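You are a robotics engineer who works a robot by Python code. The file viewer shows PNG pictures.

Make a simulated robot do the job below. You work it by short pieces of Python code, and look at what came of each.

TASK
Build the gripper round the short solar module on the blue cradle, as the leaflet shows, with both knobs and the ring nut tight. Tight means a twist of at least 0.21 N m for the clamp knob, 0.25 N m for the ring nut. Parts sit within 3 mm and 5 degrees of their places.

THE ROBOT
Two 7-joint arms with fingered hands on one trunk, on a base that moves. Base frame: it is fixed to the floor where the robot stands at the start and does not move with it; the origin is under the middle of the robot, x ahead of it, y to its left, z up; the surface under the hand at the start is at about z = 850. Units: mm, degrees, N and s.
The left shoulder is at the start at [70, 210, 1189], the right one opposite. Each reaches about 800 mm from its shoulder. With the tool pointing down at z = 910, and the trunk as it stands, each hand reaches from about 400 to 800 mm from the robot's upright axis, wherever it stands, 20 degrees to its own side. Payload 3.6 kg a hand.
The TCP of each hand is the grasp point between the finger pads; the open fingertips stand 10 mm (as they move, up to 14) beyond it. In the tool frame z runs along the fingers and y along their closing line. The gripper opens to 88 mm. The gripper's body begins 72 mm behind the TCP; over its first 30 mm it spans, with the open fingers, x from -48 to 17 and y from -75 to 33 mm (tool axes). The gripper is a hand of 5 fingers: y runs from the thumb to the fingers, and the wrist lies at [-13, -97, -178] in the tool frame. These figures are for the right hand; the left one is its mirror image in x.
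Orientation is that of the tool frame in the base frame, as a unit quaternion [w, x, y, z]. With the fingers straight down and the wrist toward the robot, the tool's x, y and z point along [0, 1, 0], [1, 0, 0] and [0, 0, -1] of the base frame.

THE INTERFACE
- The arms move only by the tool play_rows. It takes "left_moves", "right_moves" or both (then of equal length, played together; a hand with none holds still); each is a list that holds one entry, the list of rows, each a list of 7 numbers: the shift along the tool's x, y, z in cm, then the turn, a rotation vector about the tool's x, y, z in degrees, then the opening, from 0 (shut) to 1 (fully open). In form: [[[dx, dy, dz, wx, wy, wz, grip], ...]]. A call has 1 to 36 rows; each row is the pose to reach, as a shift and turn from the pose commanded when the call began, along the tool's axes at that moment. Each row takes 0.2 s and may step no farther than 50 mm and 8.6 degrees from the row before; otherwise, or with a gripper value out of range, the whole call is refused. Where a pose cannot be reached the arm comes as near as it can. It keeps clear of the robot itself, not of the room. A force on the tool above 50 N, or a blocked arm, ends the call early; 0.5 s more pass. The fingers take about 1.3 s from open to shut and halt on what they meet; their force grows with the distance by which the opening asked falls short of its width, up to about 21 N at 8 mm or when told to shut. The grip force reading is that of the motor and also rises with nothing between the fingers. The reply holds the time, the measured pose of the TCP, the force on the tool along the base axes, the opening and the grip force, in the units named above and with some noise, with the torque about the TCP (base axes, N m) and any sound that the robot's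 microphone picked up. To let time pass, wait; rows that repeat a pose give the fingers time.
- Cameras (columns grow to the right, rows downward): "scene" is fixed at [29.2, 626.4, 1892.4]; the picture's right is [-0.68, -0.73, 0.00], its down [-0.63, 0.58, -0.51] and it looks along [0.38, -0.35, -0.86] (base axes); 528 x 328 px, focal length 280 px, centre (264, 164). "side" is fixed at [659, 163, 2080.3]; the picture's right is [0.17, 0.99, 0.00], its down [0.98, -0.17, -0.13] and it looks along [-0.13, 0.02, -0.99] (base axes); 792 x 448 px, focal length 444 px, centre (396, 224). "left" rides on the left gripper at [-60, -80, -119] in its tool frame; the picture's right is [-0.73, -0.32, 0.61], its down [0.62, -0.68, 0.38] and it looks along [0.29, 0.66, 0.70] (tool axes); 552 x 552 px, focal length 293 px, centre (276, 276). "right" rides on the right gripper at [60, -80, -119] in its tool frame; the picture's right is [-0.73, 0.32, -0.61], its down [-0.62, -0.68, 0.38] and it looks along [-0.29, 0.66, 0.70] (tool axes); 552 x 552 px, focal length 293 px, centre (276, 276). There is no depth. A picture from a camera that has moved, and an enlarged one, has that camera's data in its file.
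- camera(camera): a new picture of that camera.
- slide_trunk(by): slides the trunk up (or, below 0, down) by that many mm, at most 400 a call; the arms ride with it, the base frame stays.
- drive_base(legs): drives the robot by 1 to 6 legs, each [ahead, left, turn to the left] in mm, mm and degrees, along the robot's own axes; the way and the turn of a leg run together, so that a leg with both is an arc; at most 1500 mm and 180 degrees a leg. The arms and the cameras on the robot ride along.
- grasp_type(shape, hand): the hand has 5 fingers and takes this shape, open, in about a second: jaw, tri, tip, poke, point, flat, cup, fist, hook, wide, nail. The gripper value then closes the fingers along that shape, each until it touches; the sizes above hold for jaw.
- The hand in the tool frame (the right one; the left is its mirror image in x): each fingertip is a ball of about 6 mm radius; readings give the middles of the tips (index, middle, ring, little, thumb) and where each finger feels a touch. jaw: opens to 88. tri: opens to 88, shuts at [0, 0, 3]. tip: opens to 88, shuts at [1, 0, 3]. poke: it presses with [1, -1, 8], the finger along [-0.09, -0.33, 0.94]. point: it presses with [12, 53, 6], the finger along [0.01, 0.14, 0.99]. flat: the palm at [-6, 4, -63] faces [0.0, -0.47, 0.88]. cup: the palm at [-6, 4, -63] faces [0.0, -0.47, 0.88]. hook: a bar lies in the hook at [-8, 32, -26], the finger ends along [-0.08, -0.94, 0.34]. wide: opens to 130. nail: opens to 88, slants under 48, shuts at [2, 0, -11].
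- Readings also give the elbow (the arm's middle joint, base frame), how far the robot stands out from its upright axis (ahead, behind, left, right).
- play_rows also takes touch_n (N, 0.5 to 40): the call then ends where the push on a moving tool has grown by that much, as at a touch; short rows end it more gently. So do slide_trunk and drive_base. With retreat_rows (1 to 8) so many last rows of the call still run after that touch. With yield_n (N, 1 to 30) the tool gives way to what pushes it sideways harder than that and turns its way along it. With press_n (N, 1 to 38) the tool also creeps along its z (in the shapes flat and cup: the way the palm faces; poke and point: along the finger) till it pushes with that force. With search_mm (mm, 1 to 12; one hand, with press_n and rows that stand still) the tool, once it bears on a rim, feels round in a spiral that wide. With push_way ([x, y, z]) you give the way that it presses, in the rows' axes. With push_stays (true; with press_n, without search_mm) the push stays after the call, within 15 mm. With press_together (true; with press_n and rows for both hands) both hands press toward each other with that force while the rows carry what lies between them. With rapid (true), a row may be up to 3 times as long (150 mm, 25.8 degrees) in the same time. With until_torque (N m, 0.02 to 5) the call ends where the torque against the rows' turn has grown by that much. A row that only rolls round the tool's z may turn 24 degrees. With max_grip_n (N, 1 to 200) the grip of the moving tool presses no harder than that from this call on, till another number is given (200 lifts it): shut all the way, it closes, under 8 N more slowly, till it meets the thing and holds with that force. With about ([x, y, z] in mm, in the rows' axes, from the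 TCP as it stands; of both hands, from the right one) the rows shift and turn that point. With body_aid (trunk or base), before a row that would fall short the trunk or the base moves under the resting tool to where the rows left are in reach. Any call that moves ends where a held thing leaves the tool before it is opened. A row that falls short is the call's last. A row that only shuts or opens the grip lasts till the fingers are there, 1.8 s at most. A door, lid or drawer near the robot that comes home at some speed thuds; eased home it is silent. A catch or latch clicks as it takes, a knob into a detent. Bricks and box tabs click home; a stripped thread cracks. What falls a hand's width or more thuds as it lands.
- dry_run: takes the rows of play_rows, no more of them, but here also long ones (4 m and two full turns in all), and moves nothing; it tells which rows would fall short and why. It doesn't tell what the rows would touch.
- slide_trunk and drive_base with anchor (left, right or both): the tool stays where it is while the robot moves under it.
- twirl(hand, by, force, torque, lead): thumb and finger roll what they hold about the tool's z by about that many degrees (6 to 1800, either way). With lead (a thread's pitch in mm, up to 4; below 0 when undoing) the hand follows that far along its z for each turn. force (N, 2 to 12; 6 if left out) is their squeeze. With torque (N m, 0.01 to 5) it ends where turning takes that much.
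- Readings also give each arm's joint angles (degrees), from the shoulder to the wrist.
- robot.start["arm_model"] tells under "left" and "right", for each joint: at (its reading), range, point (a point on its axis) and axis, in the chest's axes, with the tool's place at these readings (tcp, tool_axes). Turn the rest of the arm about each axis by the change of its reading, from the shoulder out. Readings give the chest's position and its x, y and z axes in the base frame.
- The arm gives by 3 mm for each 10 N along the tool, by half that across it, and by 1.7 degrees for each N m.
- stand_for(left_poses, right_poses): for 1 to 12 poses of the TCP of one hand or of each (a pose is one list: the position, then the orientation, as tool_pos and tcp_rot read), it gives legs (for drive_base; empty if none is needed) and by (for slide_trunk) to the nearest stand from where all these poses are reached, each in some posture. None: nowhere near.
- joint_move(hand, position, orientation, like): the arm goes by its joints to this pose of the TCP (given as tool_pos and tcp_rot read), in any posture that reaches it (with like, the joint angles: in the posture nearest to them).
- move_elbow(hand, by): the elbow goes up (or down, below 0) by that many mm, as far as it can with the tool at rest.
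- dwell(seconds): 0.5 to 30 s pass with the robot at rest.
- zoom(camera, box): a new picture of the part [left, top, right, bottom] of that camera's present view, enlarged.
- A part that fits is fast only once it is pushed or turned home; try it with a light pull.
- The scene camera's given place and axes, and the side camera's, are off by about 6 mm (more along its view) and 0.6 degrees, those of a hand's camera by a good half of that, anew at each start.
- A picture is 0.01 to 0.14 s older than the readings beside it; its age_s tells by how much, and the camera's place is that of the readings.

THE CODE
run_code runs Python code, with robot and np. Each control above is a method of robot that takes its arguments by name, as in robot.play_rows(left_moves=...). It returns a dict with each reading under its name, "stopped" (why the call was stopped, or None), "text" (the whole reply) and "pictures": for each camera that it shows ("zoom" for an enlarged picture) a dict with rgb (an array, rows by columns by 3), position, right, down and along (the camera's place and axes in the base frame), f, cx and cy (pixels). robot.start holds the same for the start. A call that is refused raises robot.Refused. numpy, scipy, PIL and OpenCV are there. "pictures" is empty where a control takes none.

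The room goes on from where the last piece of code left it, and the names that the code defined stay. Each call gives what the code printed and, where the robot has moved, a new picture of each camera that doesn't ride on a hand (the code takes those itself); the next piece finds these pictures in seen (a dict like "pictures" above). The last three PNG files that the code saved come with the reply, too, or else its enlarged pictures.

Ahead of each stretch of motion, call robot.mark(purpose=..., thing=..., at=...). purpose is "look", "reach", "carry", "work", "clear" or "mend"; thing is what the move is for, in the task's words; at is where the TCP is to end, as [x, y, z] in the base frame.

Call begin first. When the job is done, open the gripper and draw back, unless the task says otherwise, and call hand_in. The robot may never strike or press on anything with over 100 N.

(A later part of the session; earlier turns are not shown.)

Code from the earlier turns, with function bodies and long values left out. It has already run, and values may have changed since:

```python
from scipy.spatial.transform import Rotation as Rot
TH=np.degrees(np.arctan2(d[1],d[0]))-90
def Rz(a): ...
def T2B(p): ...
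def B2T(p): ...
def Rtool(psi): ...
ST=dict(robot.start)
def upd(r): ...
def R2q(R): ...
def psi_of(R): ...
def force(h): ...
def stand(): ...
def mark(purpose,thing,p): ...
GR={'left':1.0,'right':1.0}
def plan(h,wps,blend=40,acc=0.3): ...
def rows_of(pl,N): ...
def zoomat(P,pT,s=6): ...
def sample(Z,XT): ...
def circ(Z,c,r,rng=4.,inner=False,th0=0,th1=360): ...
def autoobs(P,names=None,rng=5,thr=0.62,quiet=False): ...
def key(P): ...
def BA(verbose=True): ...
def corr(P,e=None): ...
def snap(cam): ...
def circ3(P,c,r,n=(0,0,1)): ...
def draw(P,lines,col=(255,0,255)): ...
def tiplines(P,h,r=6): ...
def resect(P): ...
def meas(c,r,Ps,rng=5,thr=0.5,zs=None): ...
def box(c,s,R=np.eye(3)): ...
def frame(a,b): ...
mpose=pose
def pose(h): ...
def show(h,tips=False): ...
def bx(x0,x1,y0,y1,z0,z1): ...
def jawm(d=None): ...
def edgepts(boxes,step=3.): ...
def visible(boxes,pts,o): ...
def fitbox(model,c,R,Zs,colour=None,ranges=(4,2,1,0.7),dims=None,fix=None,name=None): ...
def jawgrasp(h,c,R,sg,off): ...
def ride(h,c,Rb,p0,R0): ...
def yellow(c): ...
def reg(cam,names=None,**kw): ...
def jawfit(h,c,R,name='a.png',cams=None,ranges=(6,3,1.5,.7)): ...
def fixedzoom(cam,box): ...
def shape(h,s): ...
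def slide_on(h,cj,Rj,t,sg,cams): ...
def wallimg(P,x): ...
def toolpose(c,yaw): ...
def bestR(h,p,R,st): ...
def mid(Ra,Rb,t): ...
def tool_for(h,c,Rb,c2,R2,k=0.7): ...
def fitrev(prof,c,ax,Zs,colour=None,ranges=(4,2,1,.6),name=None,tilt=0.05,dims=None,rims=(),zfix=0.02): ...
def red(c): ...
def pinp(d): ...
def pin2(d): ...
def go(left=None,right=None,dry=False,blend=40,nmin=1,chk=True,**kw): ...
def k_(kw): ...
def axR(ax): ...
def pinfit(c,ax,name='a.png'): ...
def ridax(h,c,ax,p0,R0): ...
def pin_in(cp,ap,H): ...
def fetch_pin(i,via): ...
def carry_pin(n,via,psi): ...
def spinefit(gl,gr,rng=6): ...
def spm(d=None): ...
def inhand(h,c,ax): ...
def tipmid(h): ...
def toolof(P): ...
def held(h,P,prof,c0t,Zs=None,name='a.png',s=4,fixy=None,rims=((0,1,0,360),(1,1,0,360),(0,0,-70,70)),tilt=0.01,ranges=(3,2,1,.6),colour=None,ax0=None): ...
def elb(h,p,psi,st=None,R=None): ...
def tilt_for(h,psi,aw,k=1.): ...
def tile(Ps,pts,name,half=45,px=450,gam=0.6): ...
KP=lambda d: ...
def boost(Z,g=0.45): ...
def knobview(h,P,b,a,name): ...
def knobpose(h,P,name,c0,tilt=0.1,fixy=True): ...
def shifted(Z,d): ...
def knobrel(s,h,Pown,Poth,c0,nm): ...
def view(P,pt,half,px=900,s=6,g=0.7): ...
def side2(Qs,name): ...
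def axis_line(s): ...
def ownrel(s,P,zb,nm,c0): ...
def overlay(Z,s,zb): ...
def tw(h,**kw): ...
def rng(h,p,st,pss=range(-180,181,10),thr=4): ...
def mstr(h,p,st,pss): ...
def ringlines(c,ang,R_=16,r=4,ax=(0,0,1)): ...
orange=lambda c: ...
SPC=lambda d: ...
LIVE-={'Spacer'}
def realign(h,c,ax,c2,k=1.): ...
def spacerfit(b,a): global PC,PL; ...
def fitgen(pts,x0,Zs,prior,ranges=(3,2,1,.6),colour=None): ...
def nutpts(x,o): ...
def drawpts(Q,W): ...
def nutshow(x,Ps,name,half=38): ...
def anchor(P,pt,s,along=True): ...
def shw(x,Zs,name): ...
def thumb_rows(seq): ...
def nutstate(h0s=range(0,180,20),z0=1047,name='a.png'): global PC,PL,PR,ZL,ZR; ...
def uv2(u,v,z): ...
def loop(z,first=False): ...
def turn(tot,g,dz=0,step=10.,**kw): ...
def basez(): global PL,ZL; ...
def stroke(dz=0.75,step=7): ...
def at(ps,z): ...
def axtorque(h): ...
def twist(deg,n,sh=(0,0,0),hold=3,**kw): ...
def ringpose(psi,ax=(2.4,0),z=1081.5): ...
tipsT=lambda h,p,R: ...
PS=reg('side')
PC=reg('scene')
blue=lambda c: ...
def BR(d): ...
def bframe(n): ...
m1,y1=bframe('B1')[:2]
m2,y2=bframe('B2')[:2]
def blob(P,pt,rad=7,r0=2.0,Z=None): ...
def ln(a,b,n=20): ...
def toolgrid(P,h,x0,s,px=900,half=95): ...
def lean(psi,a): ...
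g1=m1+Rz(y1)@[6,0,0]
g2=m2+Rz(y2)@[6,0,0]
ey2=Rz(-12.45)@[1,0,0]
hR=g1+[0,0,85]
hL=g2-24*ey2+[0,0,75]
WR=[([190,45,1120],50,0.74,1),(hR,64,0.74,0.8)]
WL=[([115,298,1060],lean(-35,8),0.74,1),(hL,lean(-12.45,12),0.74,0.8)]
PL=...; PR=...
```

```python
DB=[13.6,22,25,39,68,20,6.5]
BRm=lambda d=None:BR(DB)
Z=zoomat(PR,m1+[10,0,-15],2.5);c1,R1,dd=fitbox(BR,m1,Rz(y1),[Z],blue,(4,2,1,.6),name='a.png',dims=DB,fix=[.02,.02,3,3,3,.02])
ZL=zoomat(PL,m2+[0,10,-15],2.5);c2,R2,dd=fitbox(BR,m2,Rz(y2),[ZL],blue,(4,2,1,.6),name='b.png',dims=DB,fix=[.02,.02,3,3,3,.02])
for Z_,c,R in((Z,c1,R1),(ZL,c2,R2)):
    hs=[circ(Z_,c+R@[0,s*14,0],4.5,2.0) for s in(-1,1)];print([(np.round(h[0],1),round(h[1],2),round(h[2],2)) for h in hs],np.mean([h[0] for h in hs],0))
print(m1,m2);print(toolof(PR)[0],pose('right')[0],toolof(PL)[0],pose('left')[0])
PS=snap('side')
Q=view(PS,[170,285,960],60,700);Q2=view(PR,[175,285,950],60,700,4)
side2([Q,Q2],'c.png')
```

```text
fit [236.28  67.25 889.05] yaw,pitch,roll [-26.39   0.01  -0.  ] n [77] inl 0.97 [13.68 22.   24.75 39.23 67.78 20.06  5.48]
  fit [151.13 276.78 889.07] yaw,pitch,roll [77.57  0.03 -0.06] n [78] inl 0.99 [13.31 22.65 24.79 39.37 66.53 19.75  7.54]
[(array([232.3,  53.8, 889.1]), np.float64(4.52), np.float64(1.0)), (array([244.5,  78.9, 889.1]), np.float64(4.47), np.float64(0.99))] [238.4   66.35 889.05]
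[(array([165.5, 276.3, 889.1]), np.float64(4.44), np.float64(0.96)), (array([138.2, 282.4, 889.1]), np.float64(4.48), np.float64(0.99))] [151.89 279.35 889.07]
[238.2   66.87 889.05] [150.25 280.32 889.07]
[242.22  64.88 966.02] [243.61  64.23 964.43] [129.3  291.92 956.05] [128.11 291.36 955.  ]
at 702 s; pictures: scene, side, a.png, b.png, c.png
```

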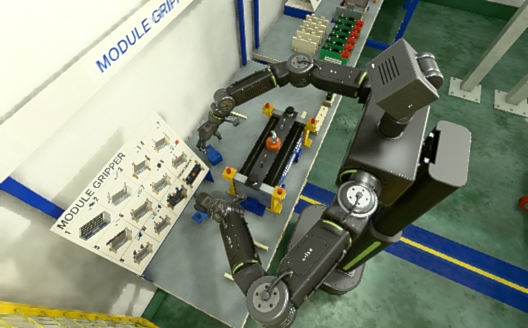

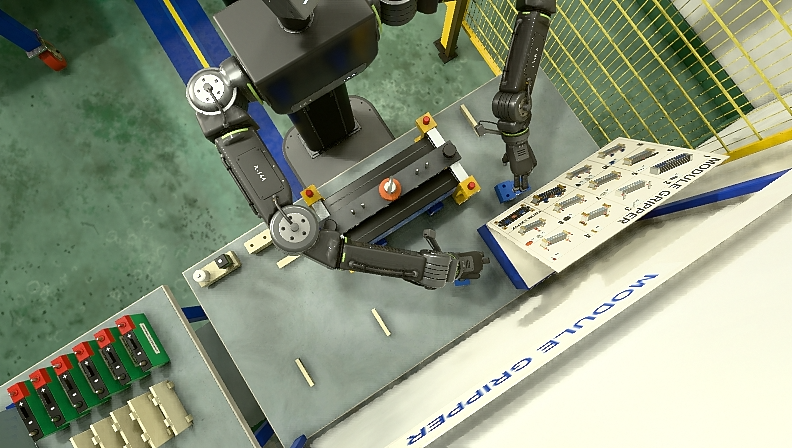

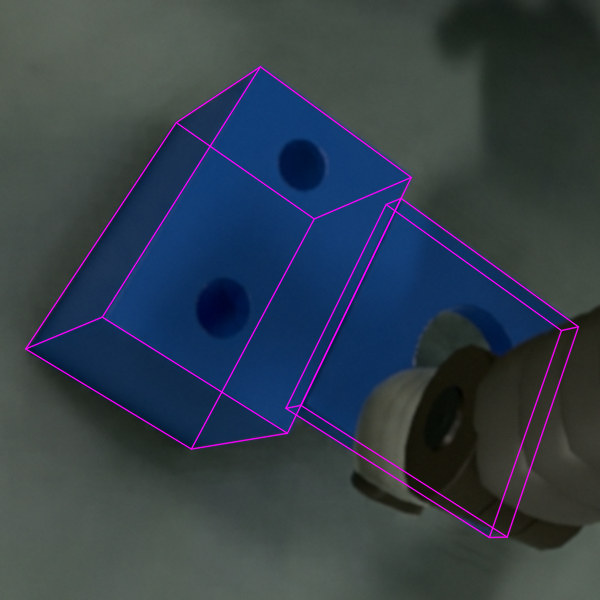

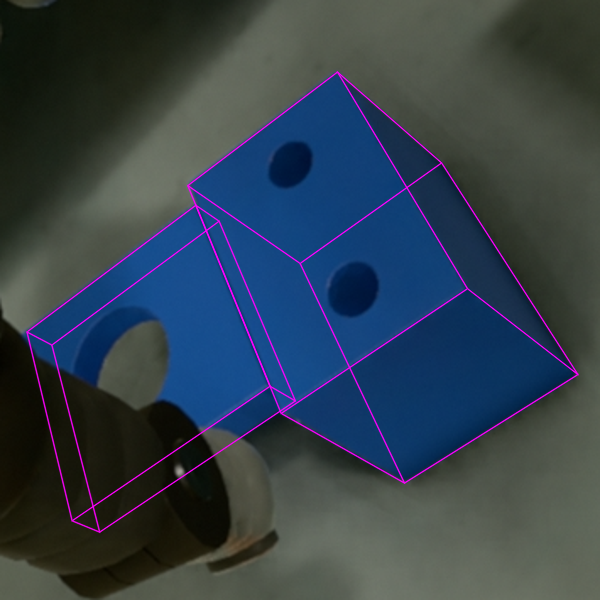

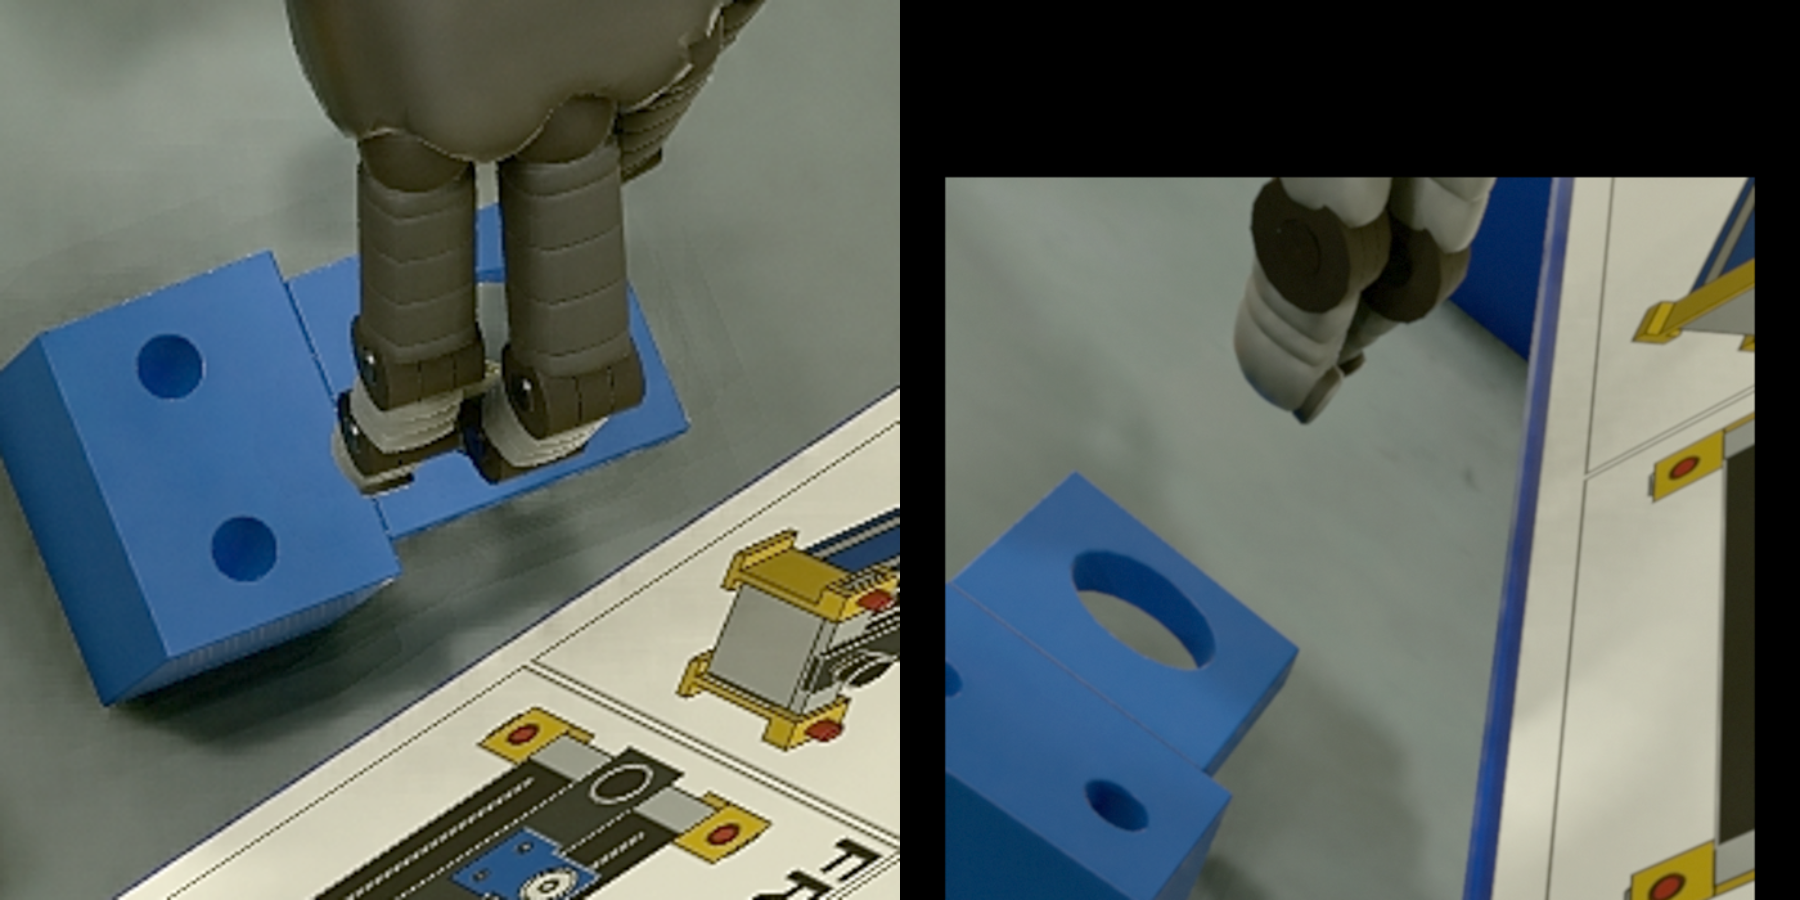

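```python
DB=[16,20,25,39,66,20,6]
gR=np.array([243.1,64.0,880.]);gL=np.array([150.3,284.2,880.])
mark('reach','blue brackets',gL)
go(right=[(gR+[0,0,25],63.8,0.74,0.5),(gR,63.8,0.74,0.2)],
   left=[([131,288.4,916],lean(-12.45,12),0.74,0.5),([146.5,285,896],lean(-12.45,10),0.74,0.25),(gL,lean(-12.45,2),0.74,0.2)],blend=6)
print('elbows',B2T(ST['right_elbow']),B2T(ST['left_elbow']),stand())
PL=snap('left');PR=snap('right');PS=snap('side')
side2([view(PL,gL+[0,0,-5],65,700,2),view(PR,gR+[0,0,-5],65,700,2)],'a.png')
side2([view(PS,[170,285,930],60,700),view(PR,[160,285,915],70,700,3)],'b.png')
```

```text
t=704.5 left p=[149.9 282.8 878.8] psi=-12.5 z=[ 2.  -0.5] w=64.9 g=0.1 F=[ 0.6 -0.5  0.6] M=[-0.01  0.03  0.02] q=[  90.   64. -121.  106.   40.  -32.   62.] stop=None
t=704.5 right p=[243.7  63.2 878.9] psi=63.8 z=[-0.1  0.2] w=64.6 g=0.0 F=[-0.7  0.1  0.5] M=[-0.05  0.01  0.  ] q=[  77.    4. -102.   46.  109.  -38.  -32.] stop=None
elbows [ -11.5  -201.52 1146.3 ] [-149.49  471.69 1206.7 ] (np.float64(-376.74507030073255), np.float64(0.277044980578508), np.float64(-0.12273328457129296), 1222.6)
Traceback (most recent call last):
  File "code195", line 9, in <module>
    side2([view(PS,[170,285,930],60,700),view(PR,[160,285,915],70,700,3)],'b.png')
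                                         ~~~~^^^^^^^^^^^^^^^^^^^^^^^^^^^
  File "code118", line 2, in view
    Z=zoomat(P,np.array(pt,float),s);u,v=proj(corr(Z),T2B(pt));m=int(half*Z['f']/((T2B(pt)-P['position'])@P['along']))
                                              ~~~~^^^
  File "code18", line 43, in corr
    if e is None: e=CE[P['cam']]+NU.get(key(P),0)
                       ~^^^^^^^
TypeError: 'NoneType' object is not subscriptable
at 704 s; pictures: scene, side, a.png
```

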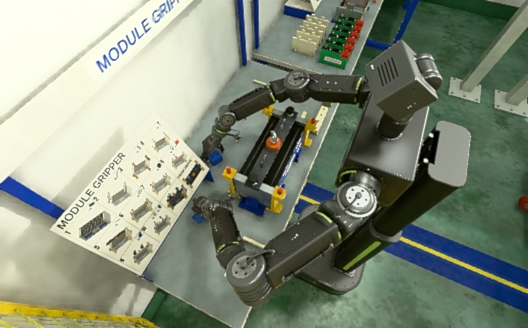

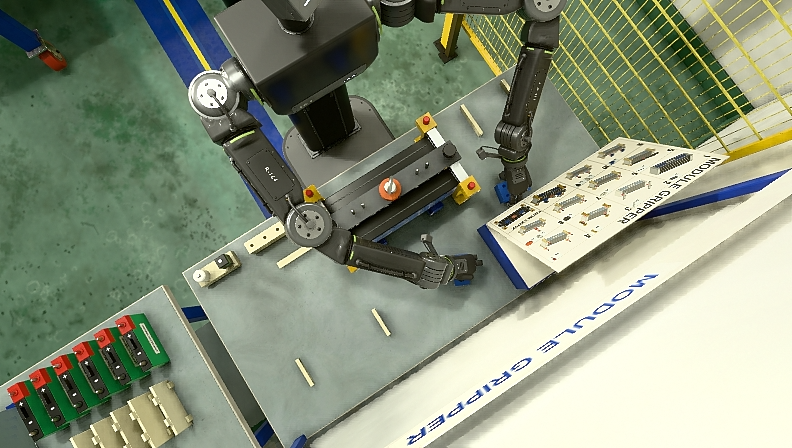

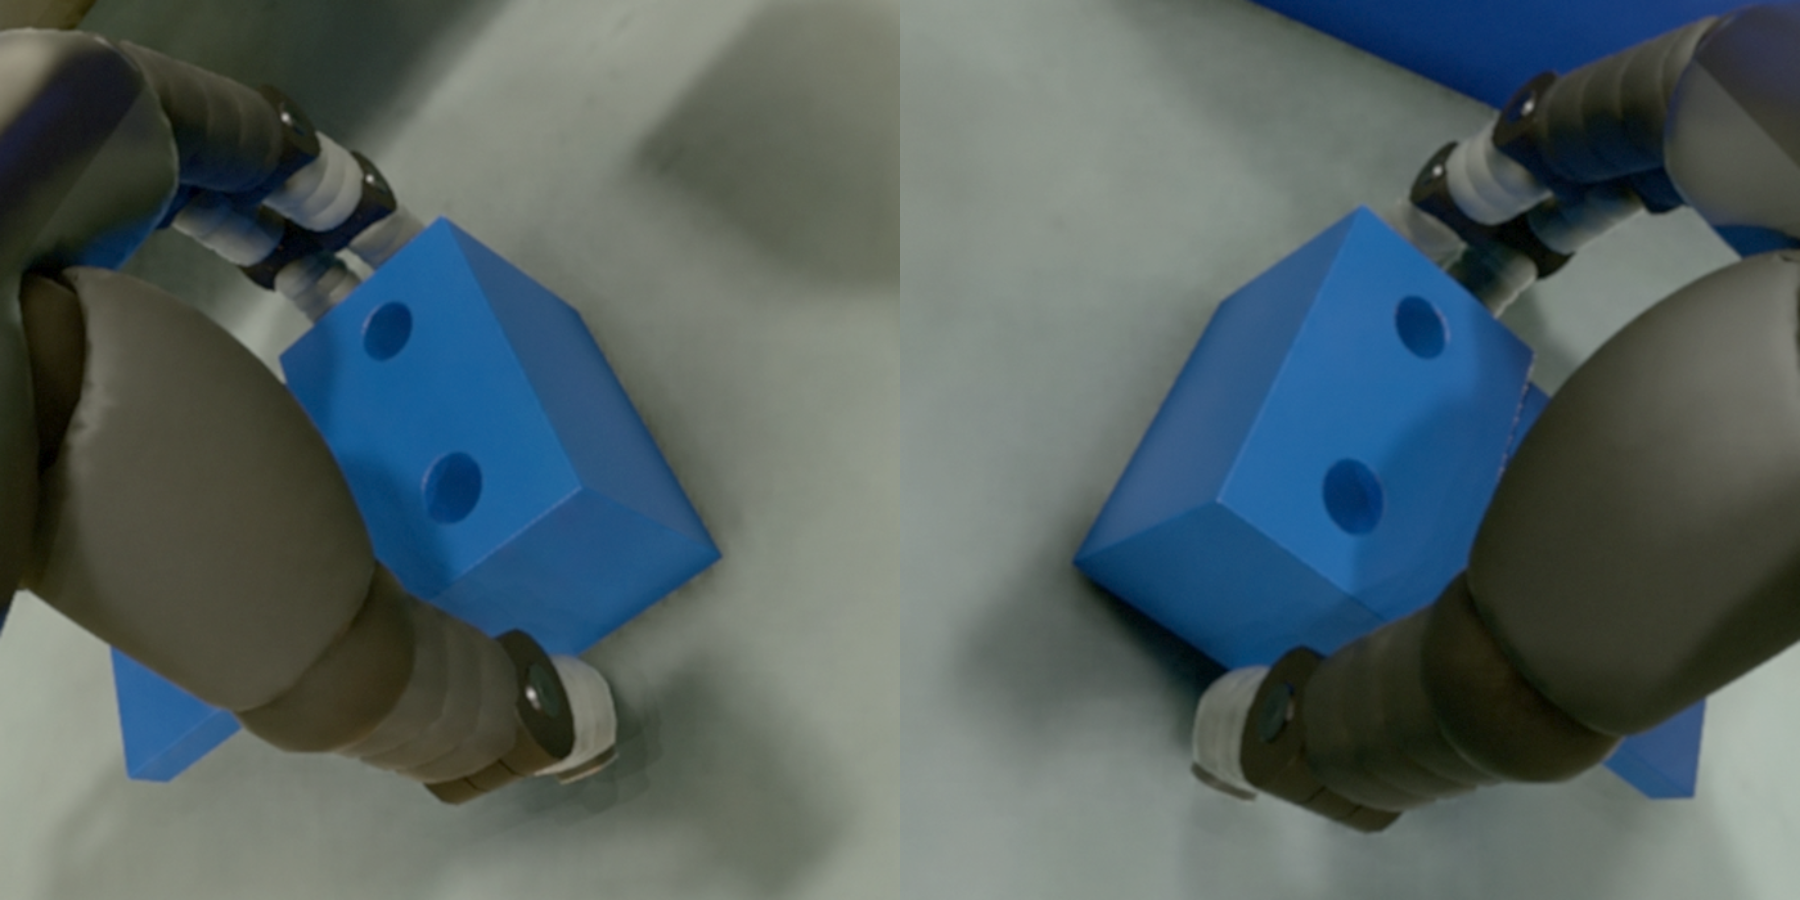

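```python
def brfit(P,c,R,name=None,fix=None,s=2.2):
    Z=zoomat(P,c+R@[5,0,-15],s);return fitbox(BRm,c,R,[Z],blue,(4,2,1,.6),name=name,fix=fix)
def intool(P,c,R):
    tp,tR=toolof(P);a=tR.T@(c-tp);e=Rot.from_matrix(R).as_euler('ZYX',degrees=True);print('   in tool',a.round(1));return a,tR.T@R
cR,RR=brfit(PR,m1,Rz(y1));intool(PR,cR,RR);cL,RL=brfit(PL,m2,Rz(y2));intool(PL,cL,RL)
for k in list(LIVE):LIVE.discard(k)
mark('reach','blue brackets',gL)
rw=[[0,0,0,0,0,0,0.0]]
r=upd(robot.play_rows(left_moves=[rw],right_moves=[rw],max_grip_n=11));GR['left']=GR['right']=0.;show('left',True);show('right',True)
PL=snap('left');PR=snap('right')
cR,RR=brfit(PR,cR,RR,'a.png');hR_=intool(PR,cR,RR);cL,RL=brfit(PL,cL,RL,'b.png');hL_=intool(PL,cL,RL)
```

```text
fit [238.8   65.78 889.57] yaw,pitch,roll [-26.05  -0.01  -0.5 ] n [68] inl 0.99 
   in tool [ 6.   0.5 -8.2]
  fit [149.48 279.35 888.25] yaw,pitch,roll [77.61 -0.09  0.08] n [70] inl 1.0 
   in tool [-4.6  2.1 -7.7]
t=705.9 left p=[149.9 282.9 878.8] psi=-12.5 z=[ 2.  -0.4] w=44.5 g=10.9 F=[-0.2  0.8  0.4] M=[-0.01  0.02 -0.01] q=[  90.   64. -121.  106.   40.  -32.   62.] stop=None
  tips [[-6.4, 28.1, 3.5], [7.7, 28.2, 2.8], [20.6, -6.0, -49.8], [30.0, -6.9, -53.9], [-0.4, -29.6, 3.1]]
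  > left_mean force: [0.1, -0.24, -0.1]
  > left_touch: [[-6.5, 24.2, 2.6], [8.0, 24.4, 2.9], -, -, [0.1, -25.9, 3.4]]
t=705.9 right p=[243.5  63.5 878.7] psi=63.8 z=[0. 0.] w=47.4 g=11.0 F=[-0.4 -0.  -0.1] M=[-0.02  0.01  0.02] q=[  77.    4. -102.   46.  109.  -38.  -32.] stop=None
  tips [[6.4, 29.9, 3.1], [-7.2, 29.8, 2.7], [-20.5, -6.4, -45.5], [-30.7, -7.4, -51.8], [0.8, -30.2, 2.3]]
  > right_mean force: [-0.08, 0.05, 0.09]
  > right_touch: [[7.5, 23.7, 2.5], [-7.6, 25.5, 3.1], -, -, [-0.6, -24.8, 1.8]]
  fit [238.67  65.18 889.6 ] yaw,pitch,roll [-25.41   0.    -0.53] n [65] inl 1.0 
   in tool [ 5.4 -0.2 -8.4]
  fit [147.36 279.76 888.27] yaw,pitch,roll [77.68 -0.03  0.22] n [71] inl 1.0 
   in tool [-4.7 -0.  -7.9]
at 706 s; pictures: scene, side, a.png, b.png
```

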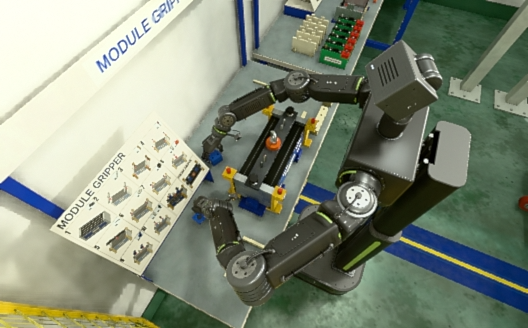

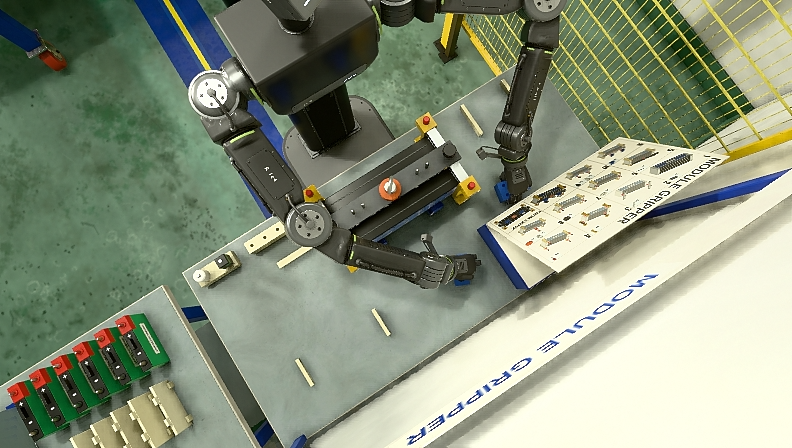

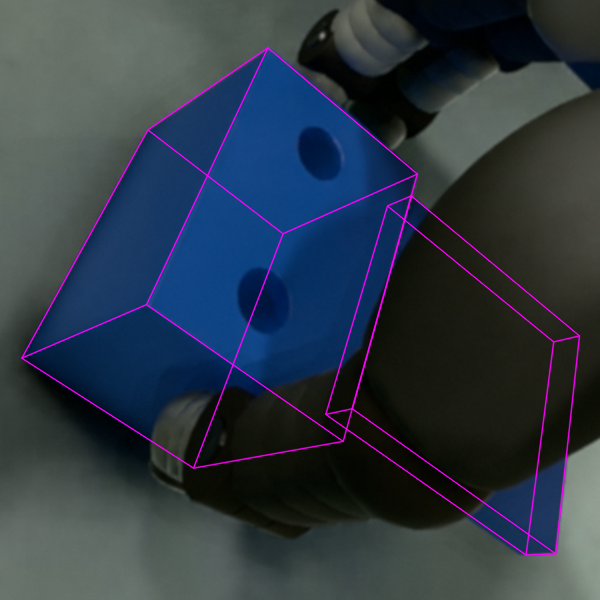

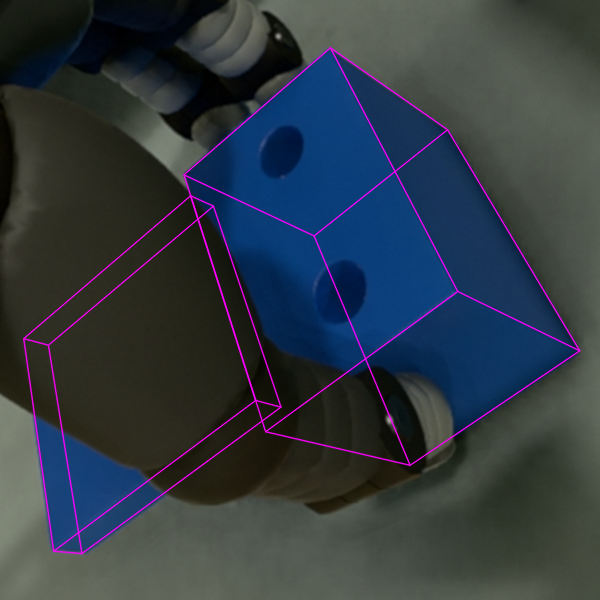

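```python
TR=np.array([0.8,-89.4,1025+39.]);TL=np.array([1.8,92.0,1025+39.]);RB=Rz(-0.3)
def tool_to(hd,c2,R2,dz=-1.3):
    a,Rr=hd;R=R2@Rr.T;return np.array(c2)-R@a+[0,0,dz],R
hov=np.array([0,0,36.2+7])
pR,RtR=tool_to(hR_,TR+hov,RB);pL,RtL=tool_to(hL_,TL+hov,RB,-1.0);print(pR,psi_of(RtR),pL,psi_of(RtL))
RL0=pose('left')[1];RR0=pose('right')[1]
WR=[(gR+[0,0,25],RR0,0,0.3),([232,55,1010],RR0,0,0.7),([150,-15,1128],78,0,0.7),(pR+[6,-3,24],RtR,0,0.7),(pR,RtR,0,0.3)]
WL=[([147.5,284.8,888],RL0,0,0.2),([121,290,903],RL0,0,0.4),([116,288,1010],RL0,0,0.7),([90,235,1128],Rz(-35)@RL0,0,0.7),(pL+[3,6,24],RtL,0,0.7),(pL,RtL,0,0.3)]
def go2(left,right,bl,br,**kw):
    pl={'left':plan('left',left,bl),'right':plan('right',right,br)}
    N=int(np.ceil(max(p[0][-1] for p in pl.values())));a={h+'_moves':[rows_of(p,N)] for h,p in pl.items()}
    tx=robot.dry_run(**a)['text'].split('\n')[0];print(N,tx)
    if kw.pop('dry',False) or not tx.startswith('every row') or N>36: return None
    r=upd(robot.play_rows(**a,**kw))
    for h in pl: GR[h]=a[h+'_moves'][0][-1][6];show(h,True)
    return r
mark('carry','blue brackets',pL)
r=go2(WL,WR,[5,10,50,50,18],[15,50,50,18])
if r:
    PL=snap('left');PR=snap('right');side2([PL,PR],'a.png')
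```

```text
[   6.25  -89.18 1097.48] 88.91810481106572 [   6.47   91.64 1098.29] -90.42083935639258
22 every row is in reach
t=711.6 left p=[   7.6   92.6 1099.1] psi=-90.3 z=[-0.1 -2. ] w=43.2 g=11.0 F=[ 0.3 -0.1 -2.7] M=[ 0.02 -0.03 -0.02] q=[ 110.   57. -103.  125.  119.  -52.  -31.] stop=None
  tips [[-8.4, 27.7, 2.1], [6.7, 27.9, 3.0], [20.9, -3.9, -54.7], [30.1, -4.7, -59.1], [-0.4, -29.6, 3.1]]
  > left_touch: [[-7.9, 23.9, 2.6], [6.9, 23.9, 2.9], -, -, [0.1, -26.9, 2.0]]
t=711.6 right p=[   6.6  -89.5 1096.5] psi=88.8 z=[-0.2  0.4] w=44.2 g=11.2 F=[ 0.2  0.  -1.9] M=[-0.01 -0.02 -0.01] q=[104.  56. -96. 125. 114. -56. -25.] stop=None
  tips [[7.3, 28.7, 3.2], [-7.0, 29.1, 3.4], [-21.3, -4.1, -54.8], [-31.5, -4.8, -59.9], [0.0, -29.3, 2.2]]
  > right_touch: [[8.0, 24.7, 3.0], [-6.7, 24.2, 2.9], -, -, [-0.4, -24.9, 1.9]]
at 712 s; pictures: scene, side, a.png
```

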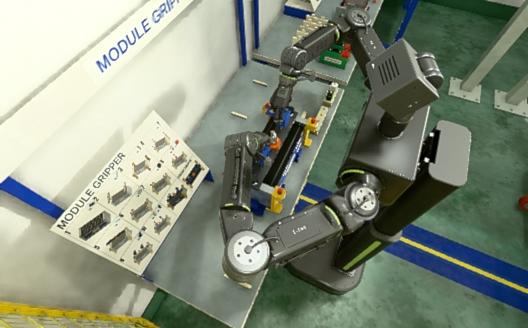

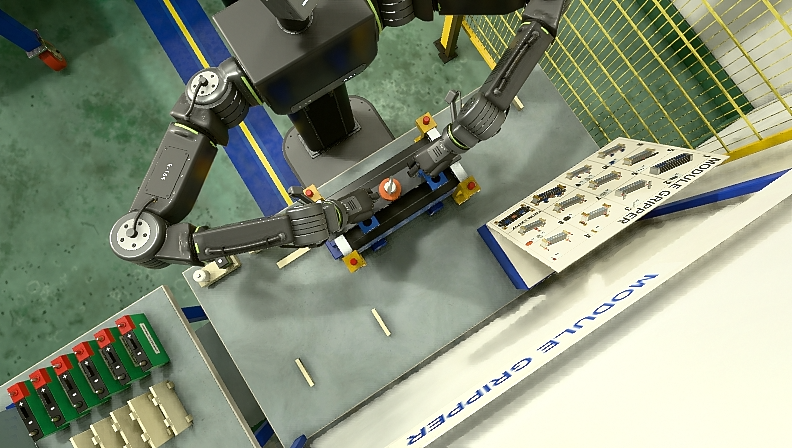

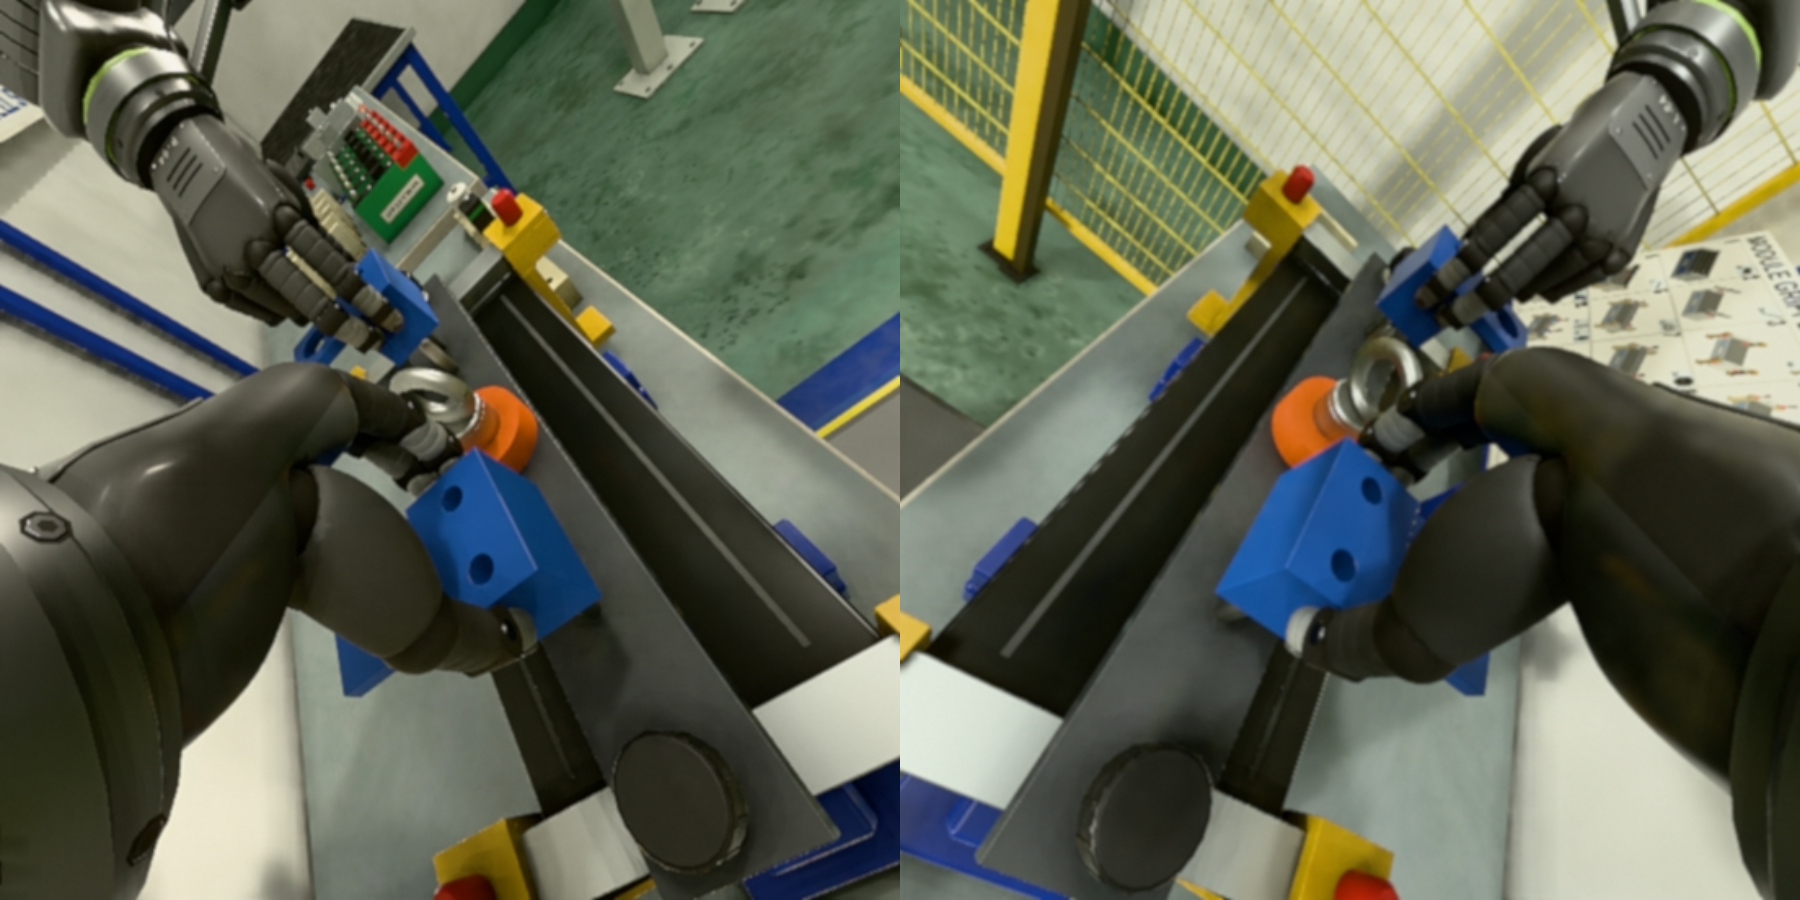

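```python
PS=snap('side');PC=snap('scene')
def predict(P,hd):
    tp,tR=toolof(P);return tp+tR@hd[0],tR@hd[1]
cR,RR=brfit(PR,*predict(PR,hR_),'a.png');hR2=intool(PR,cR,RR)
cL,RL=brfit(PL,*predict(PL,hL_),'b.png');hL2=intool(PL,cL,RL)
print(toolof(PR)[0],pose('right')[0],toolof(PL)[0],pose('left')[0])
for c,R in((cR,RR),(cL,RL)):
    hb=c+R@[46,0,0];print('big hole own',hb)
    for P in(PS,PC):
        Z=zoomat(P,hb,6);q=circ(Z,hb,11,4);print(P['cam'],np.round(q[0],1),round(q[1],1),round(q[2],2))
tile([PS,PC,PL],[cR+[20,0,-25]],'c.png',60,600)
```

```text
fit [   1.03  -87.35 1108.07] yaw,pitch,roll [-0.22  2.87 -0.28] n [67] inl 1.0 
   in tool [ 4.9 -0.4 -8.7]
  fit [   2.19   93.89 1106.47] yaw,pitch,roll [-0.68  2.05  0.18] n [64] inl 1.0 
   in tool [-4.1 -0.8 -7.6]
[   5.93  -86.99 1099.33] [   5.94  -89.08 1097.35] [   6.27   92.81 1098.86] [   6.8    91.77 1097.96]
big hole own [  46.97  -87.53 1105.77]
side [  47.8  -88.1 1105.8] 10.7 0.6
scene [  47.2  -86.8 1105.8] 11.0 0.49
big hole own [  48.15   93.35 1104.82]
side [  48.3   94.3 1104.8] 10.8 0.53
scene [  50.7   97.6 1104.8] 11.1 0.24
at 712 s; pictures: scene, side, a.png, b.png, c.png
```

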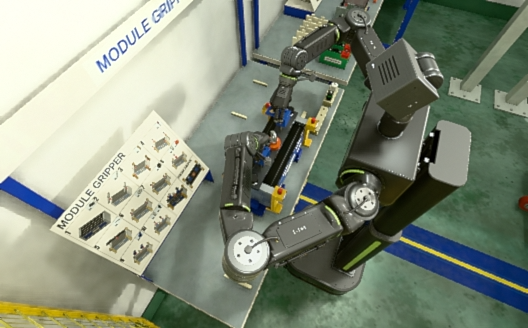

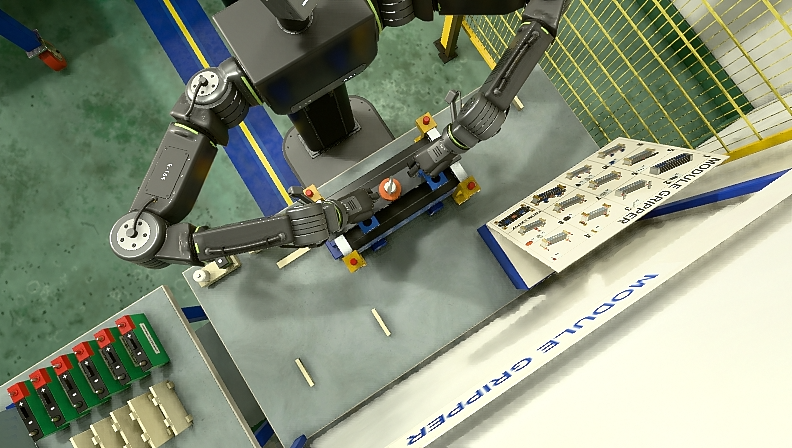

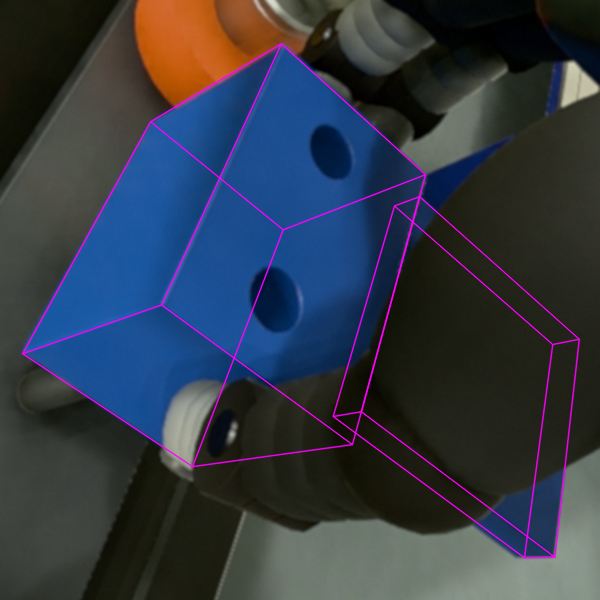

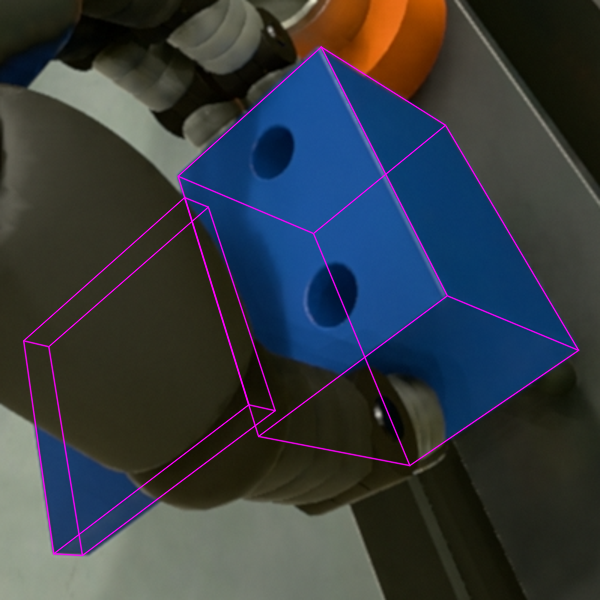

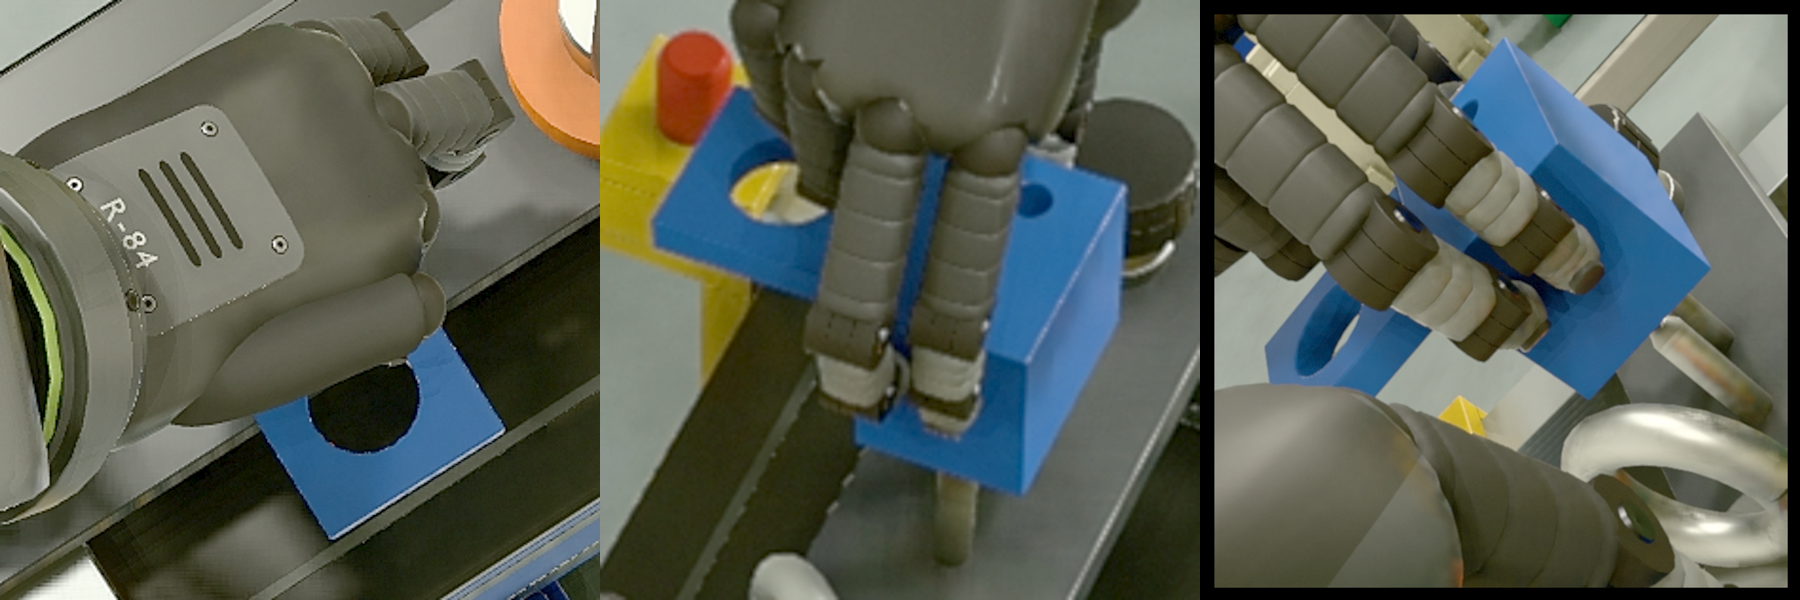

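```python
fx=[.02,.02,.02,5,5,5]
cR2,_=fitbox(BRm,cR,RR,[zoomat(PS,cR+[30,0,-10],6),zoomat(PC,cR+[20,0,-15],6)],blue,(3,2,1,.6),name='a.png',fix=fx)
cL2,_=fitbox(BRm,cL,RL,[zoomat(PS,cL+[30,0,-10],6),zoomat(PR,cL+[20,0,-15],4)],blue,(3,2,1,.6),name='b.png',fix=fx)
cR3,_=fitbox(BRm,cR,RR,[zoomat(PS,cR+[30,0,-10],6),zoomat(PL,cR+[20,0,-15],4)],blue,(3,2,1,.6),fix=fx)
for P,k in((PR,[1.2,-166.2,1056]),(PL,[2.3,169.3,1056])):
    for Q in(P,):
        Z=zoomat(Q,np.array(k),3);q=circ(Z,np.array(k),16,3);print(Q['cam'],np.round(q[0],1),round(q[1],1),round(q[2],2))
PIN=[(4,0,4,31),(4,31,2,36)]
for P,pin in((PL,[0.8,-75.5,1025]),(PR,[1.8,78,1025])):
    Z=zoomat(P,np.array(pin)+[0,0,18],6)
    if Z is not None: print(P['cam'],pin,end='');fitrev(PIN,pin,(0,0,1),[Z],None,(3,2,1,.6),'c.png' if P is PL else None,tilt=5,zfix=3)
```

```text
fit [   1.52  -87.97 1106.47] yaw,pitch,roll [-0.33  2.94 -0.28] n [39, 73] inl 0.97 
  fit [   1.87   94.05 1108.  ] yaw,pitch,roll [-0.7   2.2   0.18] n [71, 52] inl 0.81 
  fit [   1.38  -87.93 1107.34] yaw,pitch,roll [-0.31  2.95 -0.3 ] n [43, 64] inl 0.95 
right [   2.1 -165.1 1056. ] 15.6 0.62
left [   1.4  169.7 1056. ] 15.8 0.61
left [0.8, -75.5, 1025]  rev [   2.04  -77.36 1025.02] tilt [-0.01 -0.  ] n [30] inl 0.94 
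right [1.8, 78, 1025]  rev [   2.56   82.28 1025.01] tilt [-0.01  0.  ] n [31] inl 0.89
at 712 s; pictures: a.png, b.png, c.png
```

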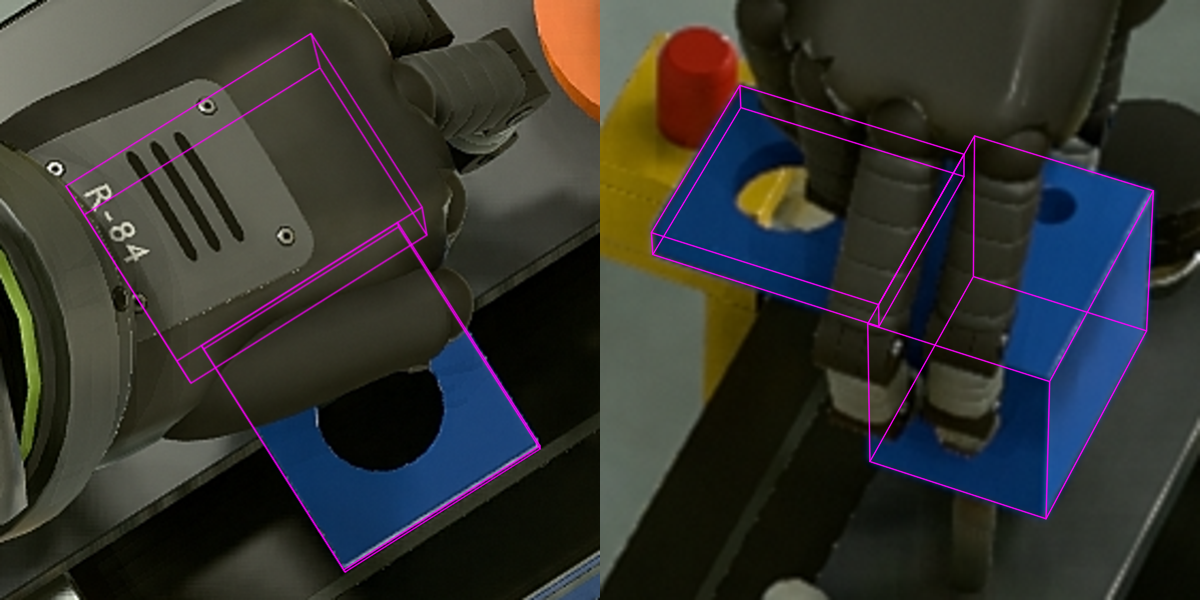

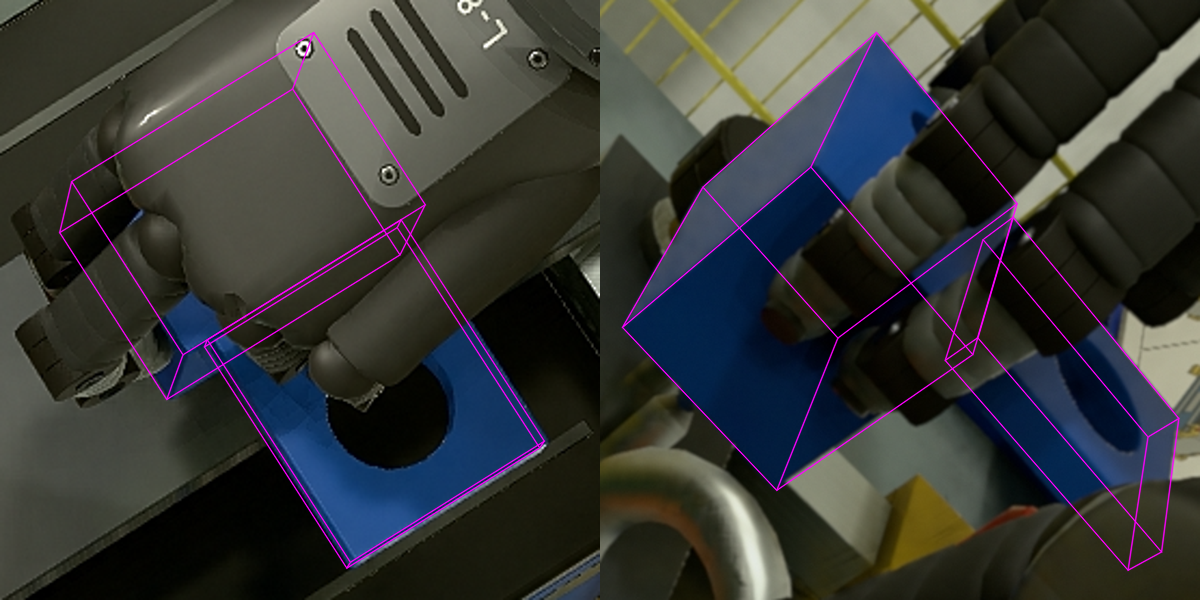

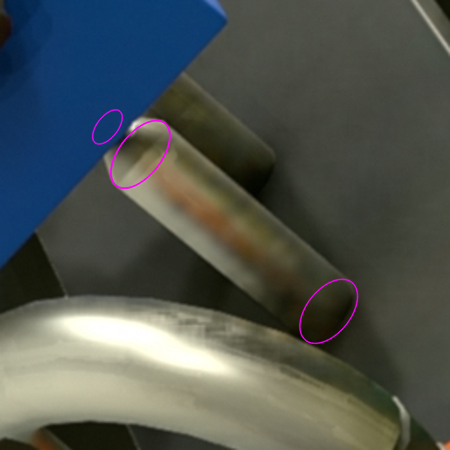

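```python
cR=np.array([1.45,-87.95,1106.8]);cL=np.array([2.05,94.0,1107.0])
RR=Rot.from_euler('ZYX',[-0.3,2.9,-0.28],degrees=True).as_matrix();RL=Rot.from_euler('ZYX',[-0.7,2.1,0.18],degrees=True).as_matrix()
pR,RtR=tool_for('right',cR,RR,TR+[0,0,41],RB,0);pL,RtL=tool_for('left',cL,RL,TL+[0,0,41],RB,0);print(pR,pL)
mark('carry','blue brackets',pL-[0,0,41])
W=lambda p,R:[(p,R,0,0.1),(p-[0,0,8],R,0,0.06),(p-[0,0,42],R,0,0.11)]
r=go2(W(pL,RtL),W(pR,RtR),[1,1],[1,1],touch_n=5)
PL=snap('left');PR=snap('right');PS=snap('side');PC=snap('scene')
cR,RR=brfit(PR,*predict(PR,hR2),'a.png');hR3=intool(PR,cR,RR)
cL,RL=brfit(PL,*predict(PL,hL2),'b.png');hL3=intool(PL,cL,RL)
side2([view(PL,cR+[15,0,-20],60,700,4),view(PR,cL+[15,0,-20],60,700,4)],'c.png')
```

```text
[   5.76  -90.48 1095.78] [   6.89   89.77 1096.15]
14 every row is in reach
t=715.2 left p=[   6.3   90.1 1058.8] psi=-90.0 z=[ 1.9 -2.3] w=43.4 g=10.8 F=[ 1.1 -0.3 -1. ] M=[ 0.09 -0.   -0.02] q=[ 107.   57. -107.  127.  112.  -46.  -30.] stop=stopped in row 14 (left hand): the force on the tool changed by as much as was asked; the commanded pose now lies on the row's line, as far along as the tool got
  tips [[-7.7, 26.3, 2.8], [6.7, 27.9, 3.0], [20.9, -3.9, -54.7], [30.1, -4.7, -59.1], [0.7, -30.6, 2.2]]
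  > left_touch: [[-8.0, 23.8, 3.2], [6.6, 24.8, 3.7], -, -, [0.7, -25.7, 2.8]]
  > stopped in row 14 (left hand): the force on the tool changed by as much as was asked; the commanded pose now lies on the row's line, as far along as the tool got
t=715.2 right p=[   5.4  -91.1 1056.9] psi=88.9 z=[2.6 0.8] w=44.2 g=10.8 F=[ 1.8  1.5 -0.3] M=[-0.05 -0.03  0.  ] q=[ 101.   57. -100.  128.  106.  -49.  -25.] stop=stopped in row 14 (left hand): the force on the tool changed by as much as was asked; the commanded pose now lies on the row's line, as far along as the tool got
  tips [[7.3, 28.7, 3.2], [-7.5, 29.0, 3.3], [-22.3, -3.3, -55.8], [-31.5, -4.8, -59.9], [-0.7, -29.3, 2.4]]
  > right_touch: [[6.4, 25.3, 3.3], [-7.6, 25.0, 3.3], -, -, [-1.5, -25.2, 1.8]]
  > stopped in row 14 (left hand): the force on the tool changed by as much as was asked; the commanded pose now lies on the row's line, as far along as the tool got
  fit [   1.04  -89.99 1068.27] yaw,pitch,roll [0.33 0.22 0.02] n [68] inl 0.99 
   in tool [ 4.9  0.1 -9.3]
  fit [   1.1    91.75 1066.61] yaw,pitch,roll [0.25 0.04 0.45] n [71] inl 1.0 
   in tool [-4.5 -0.7 -7.7]
at 715 s; pictures: scene, side, a.png, b.png, c.png
```

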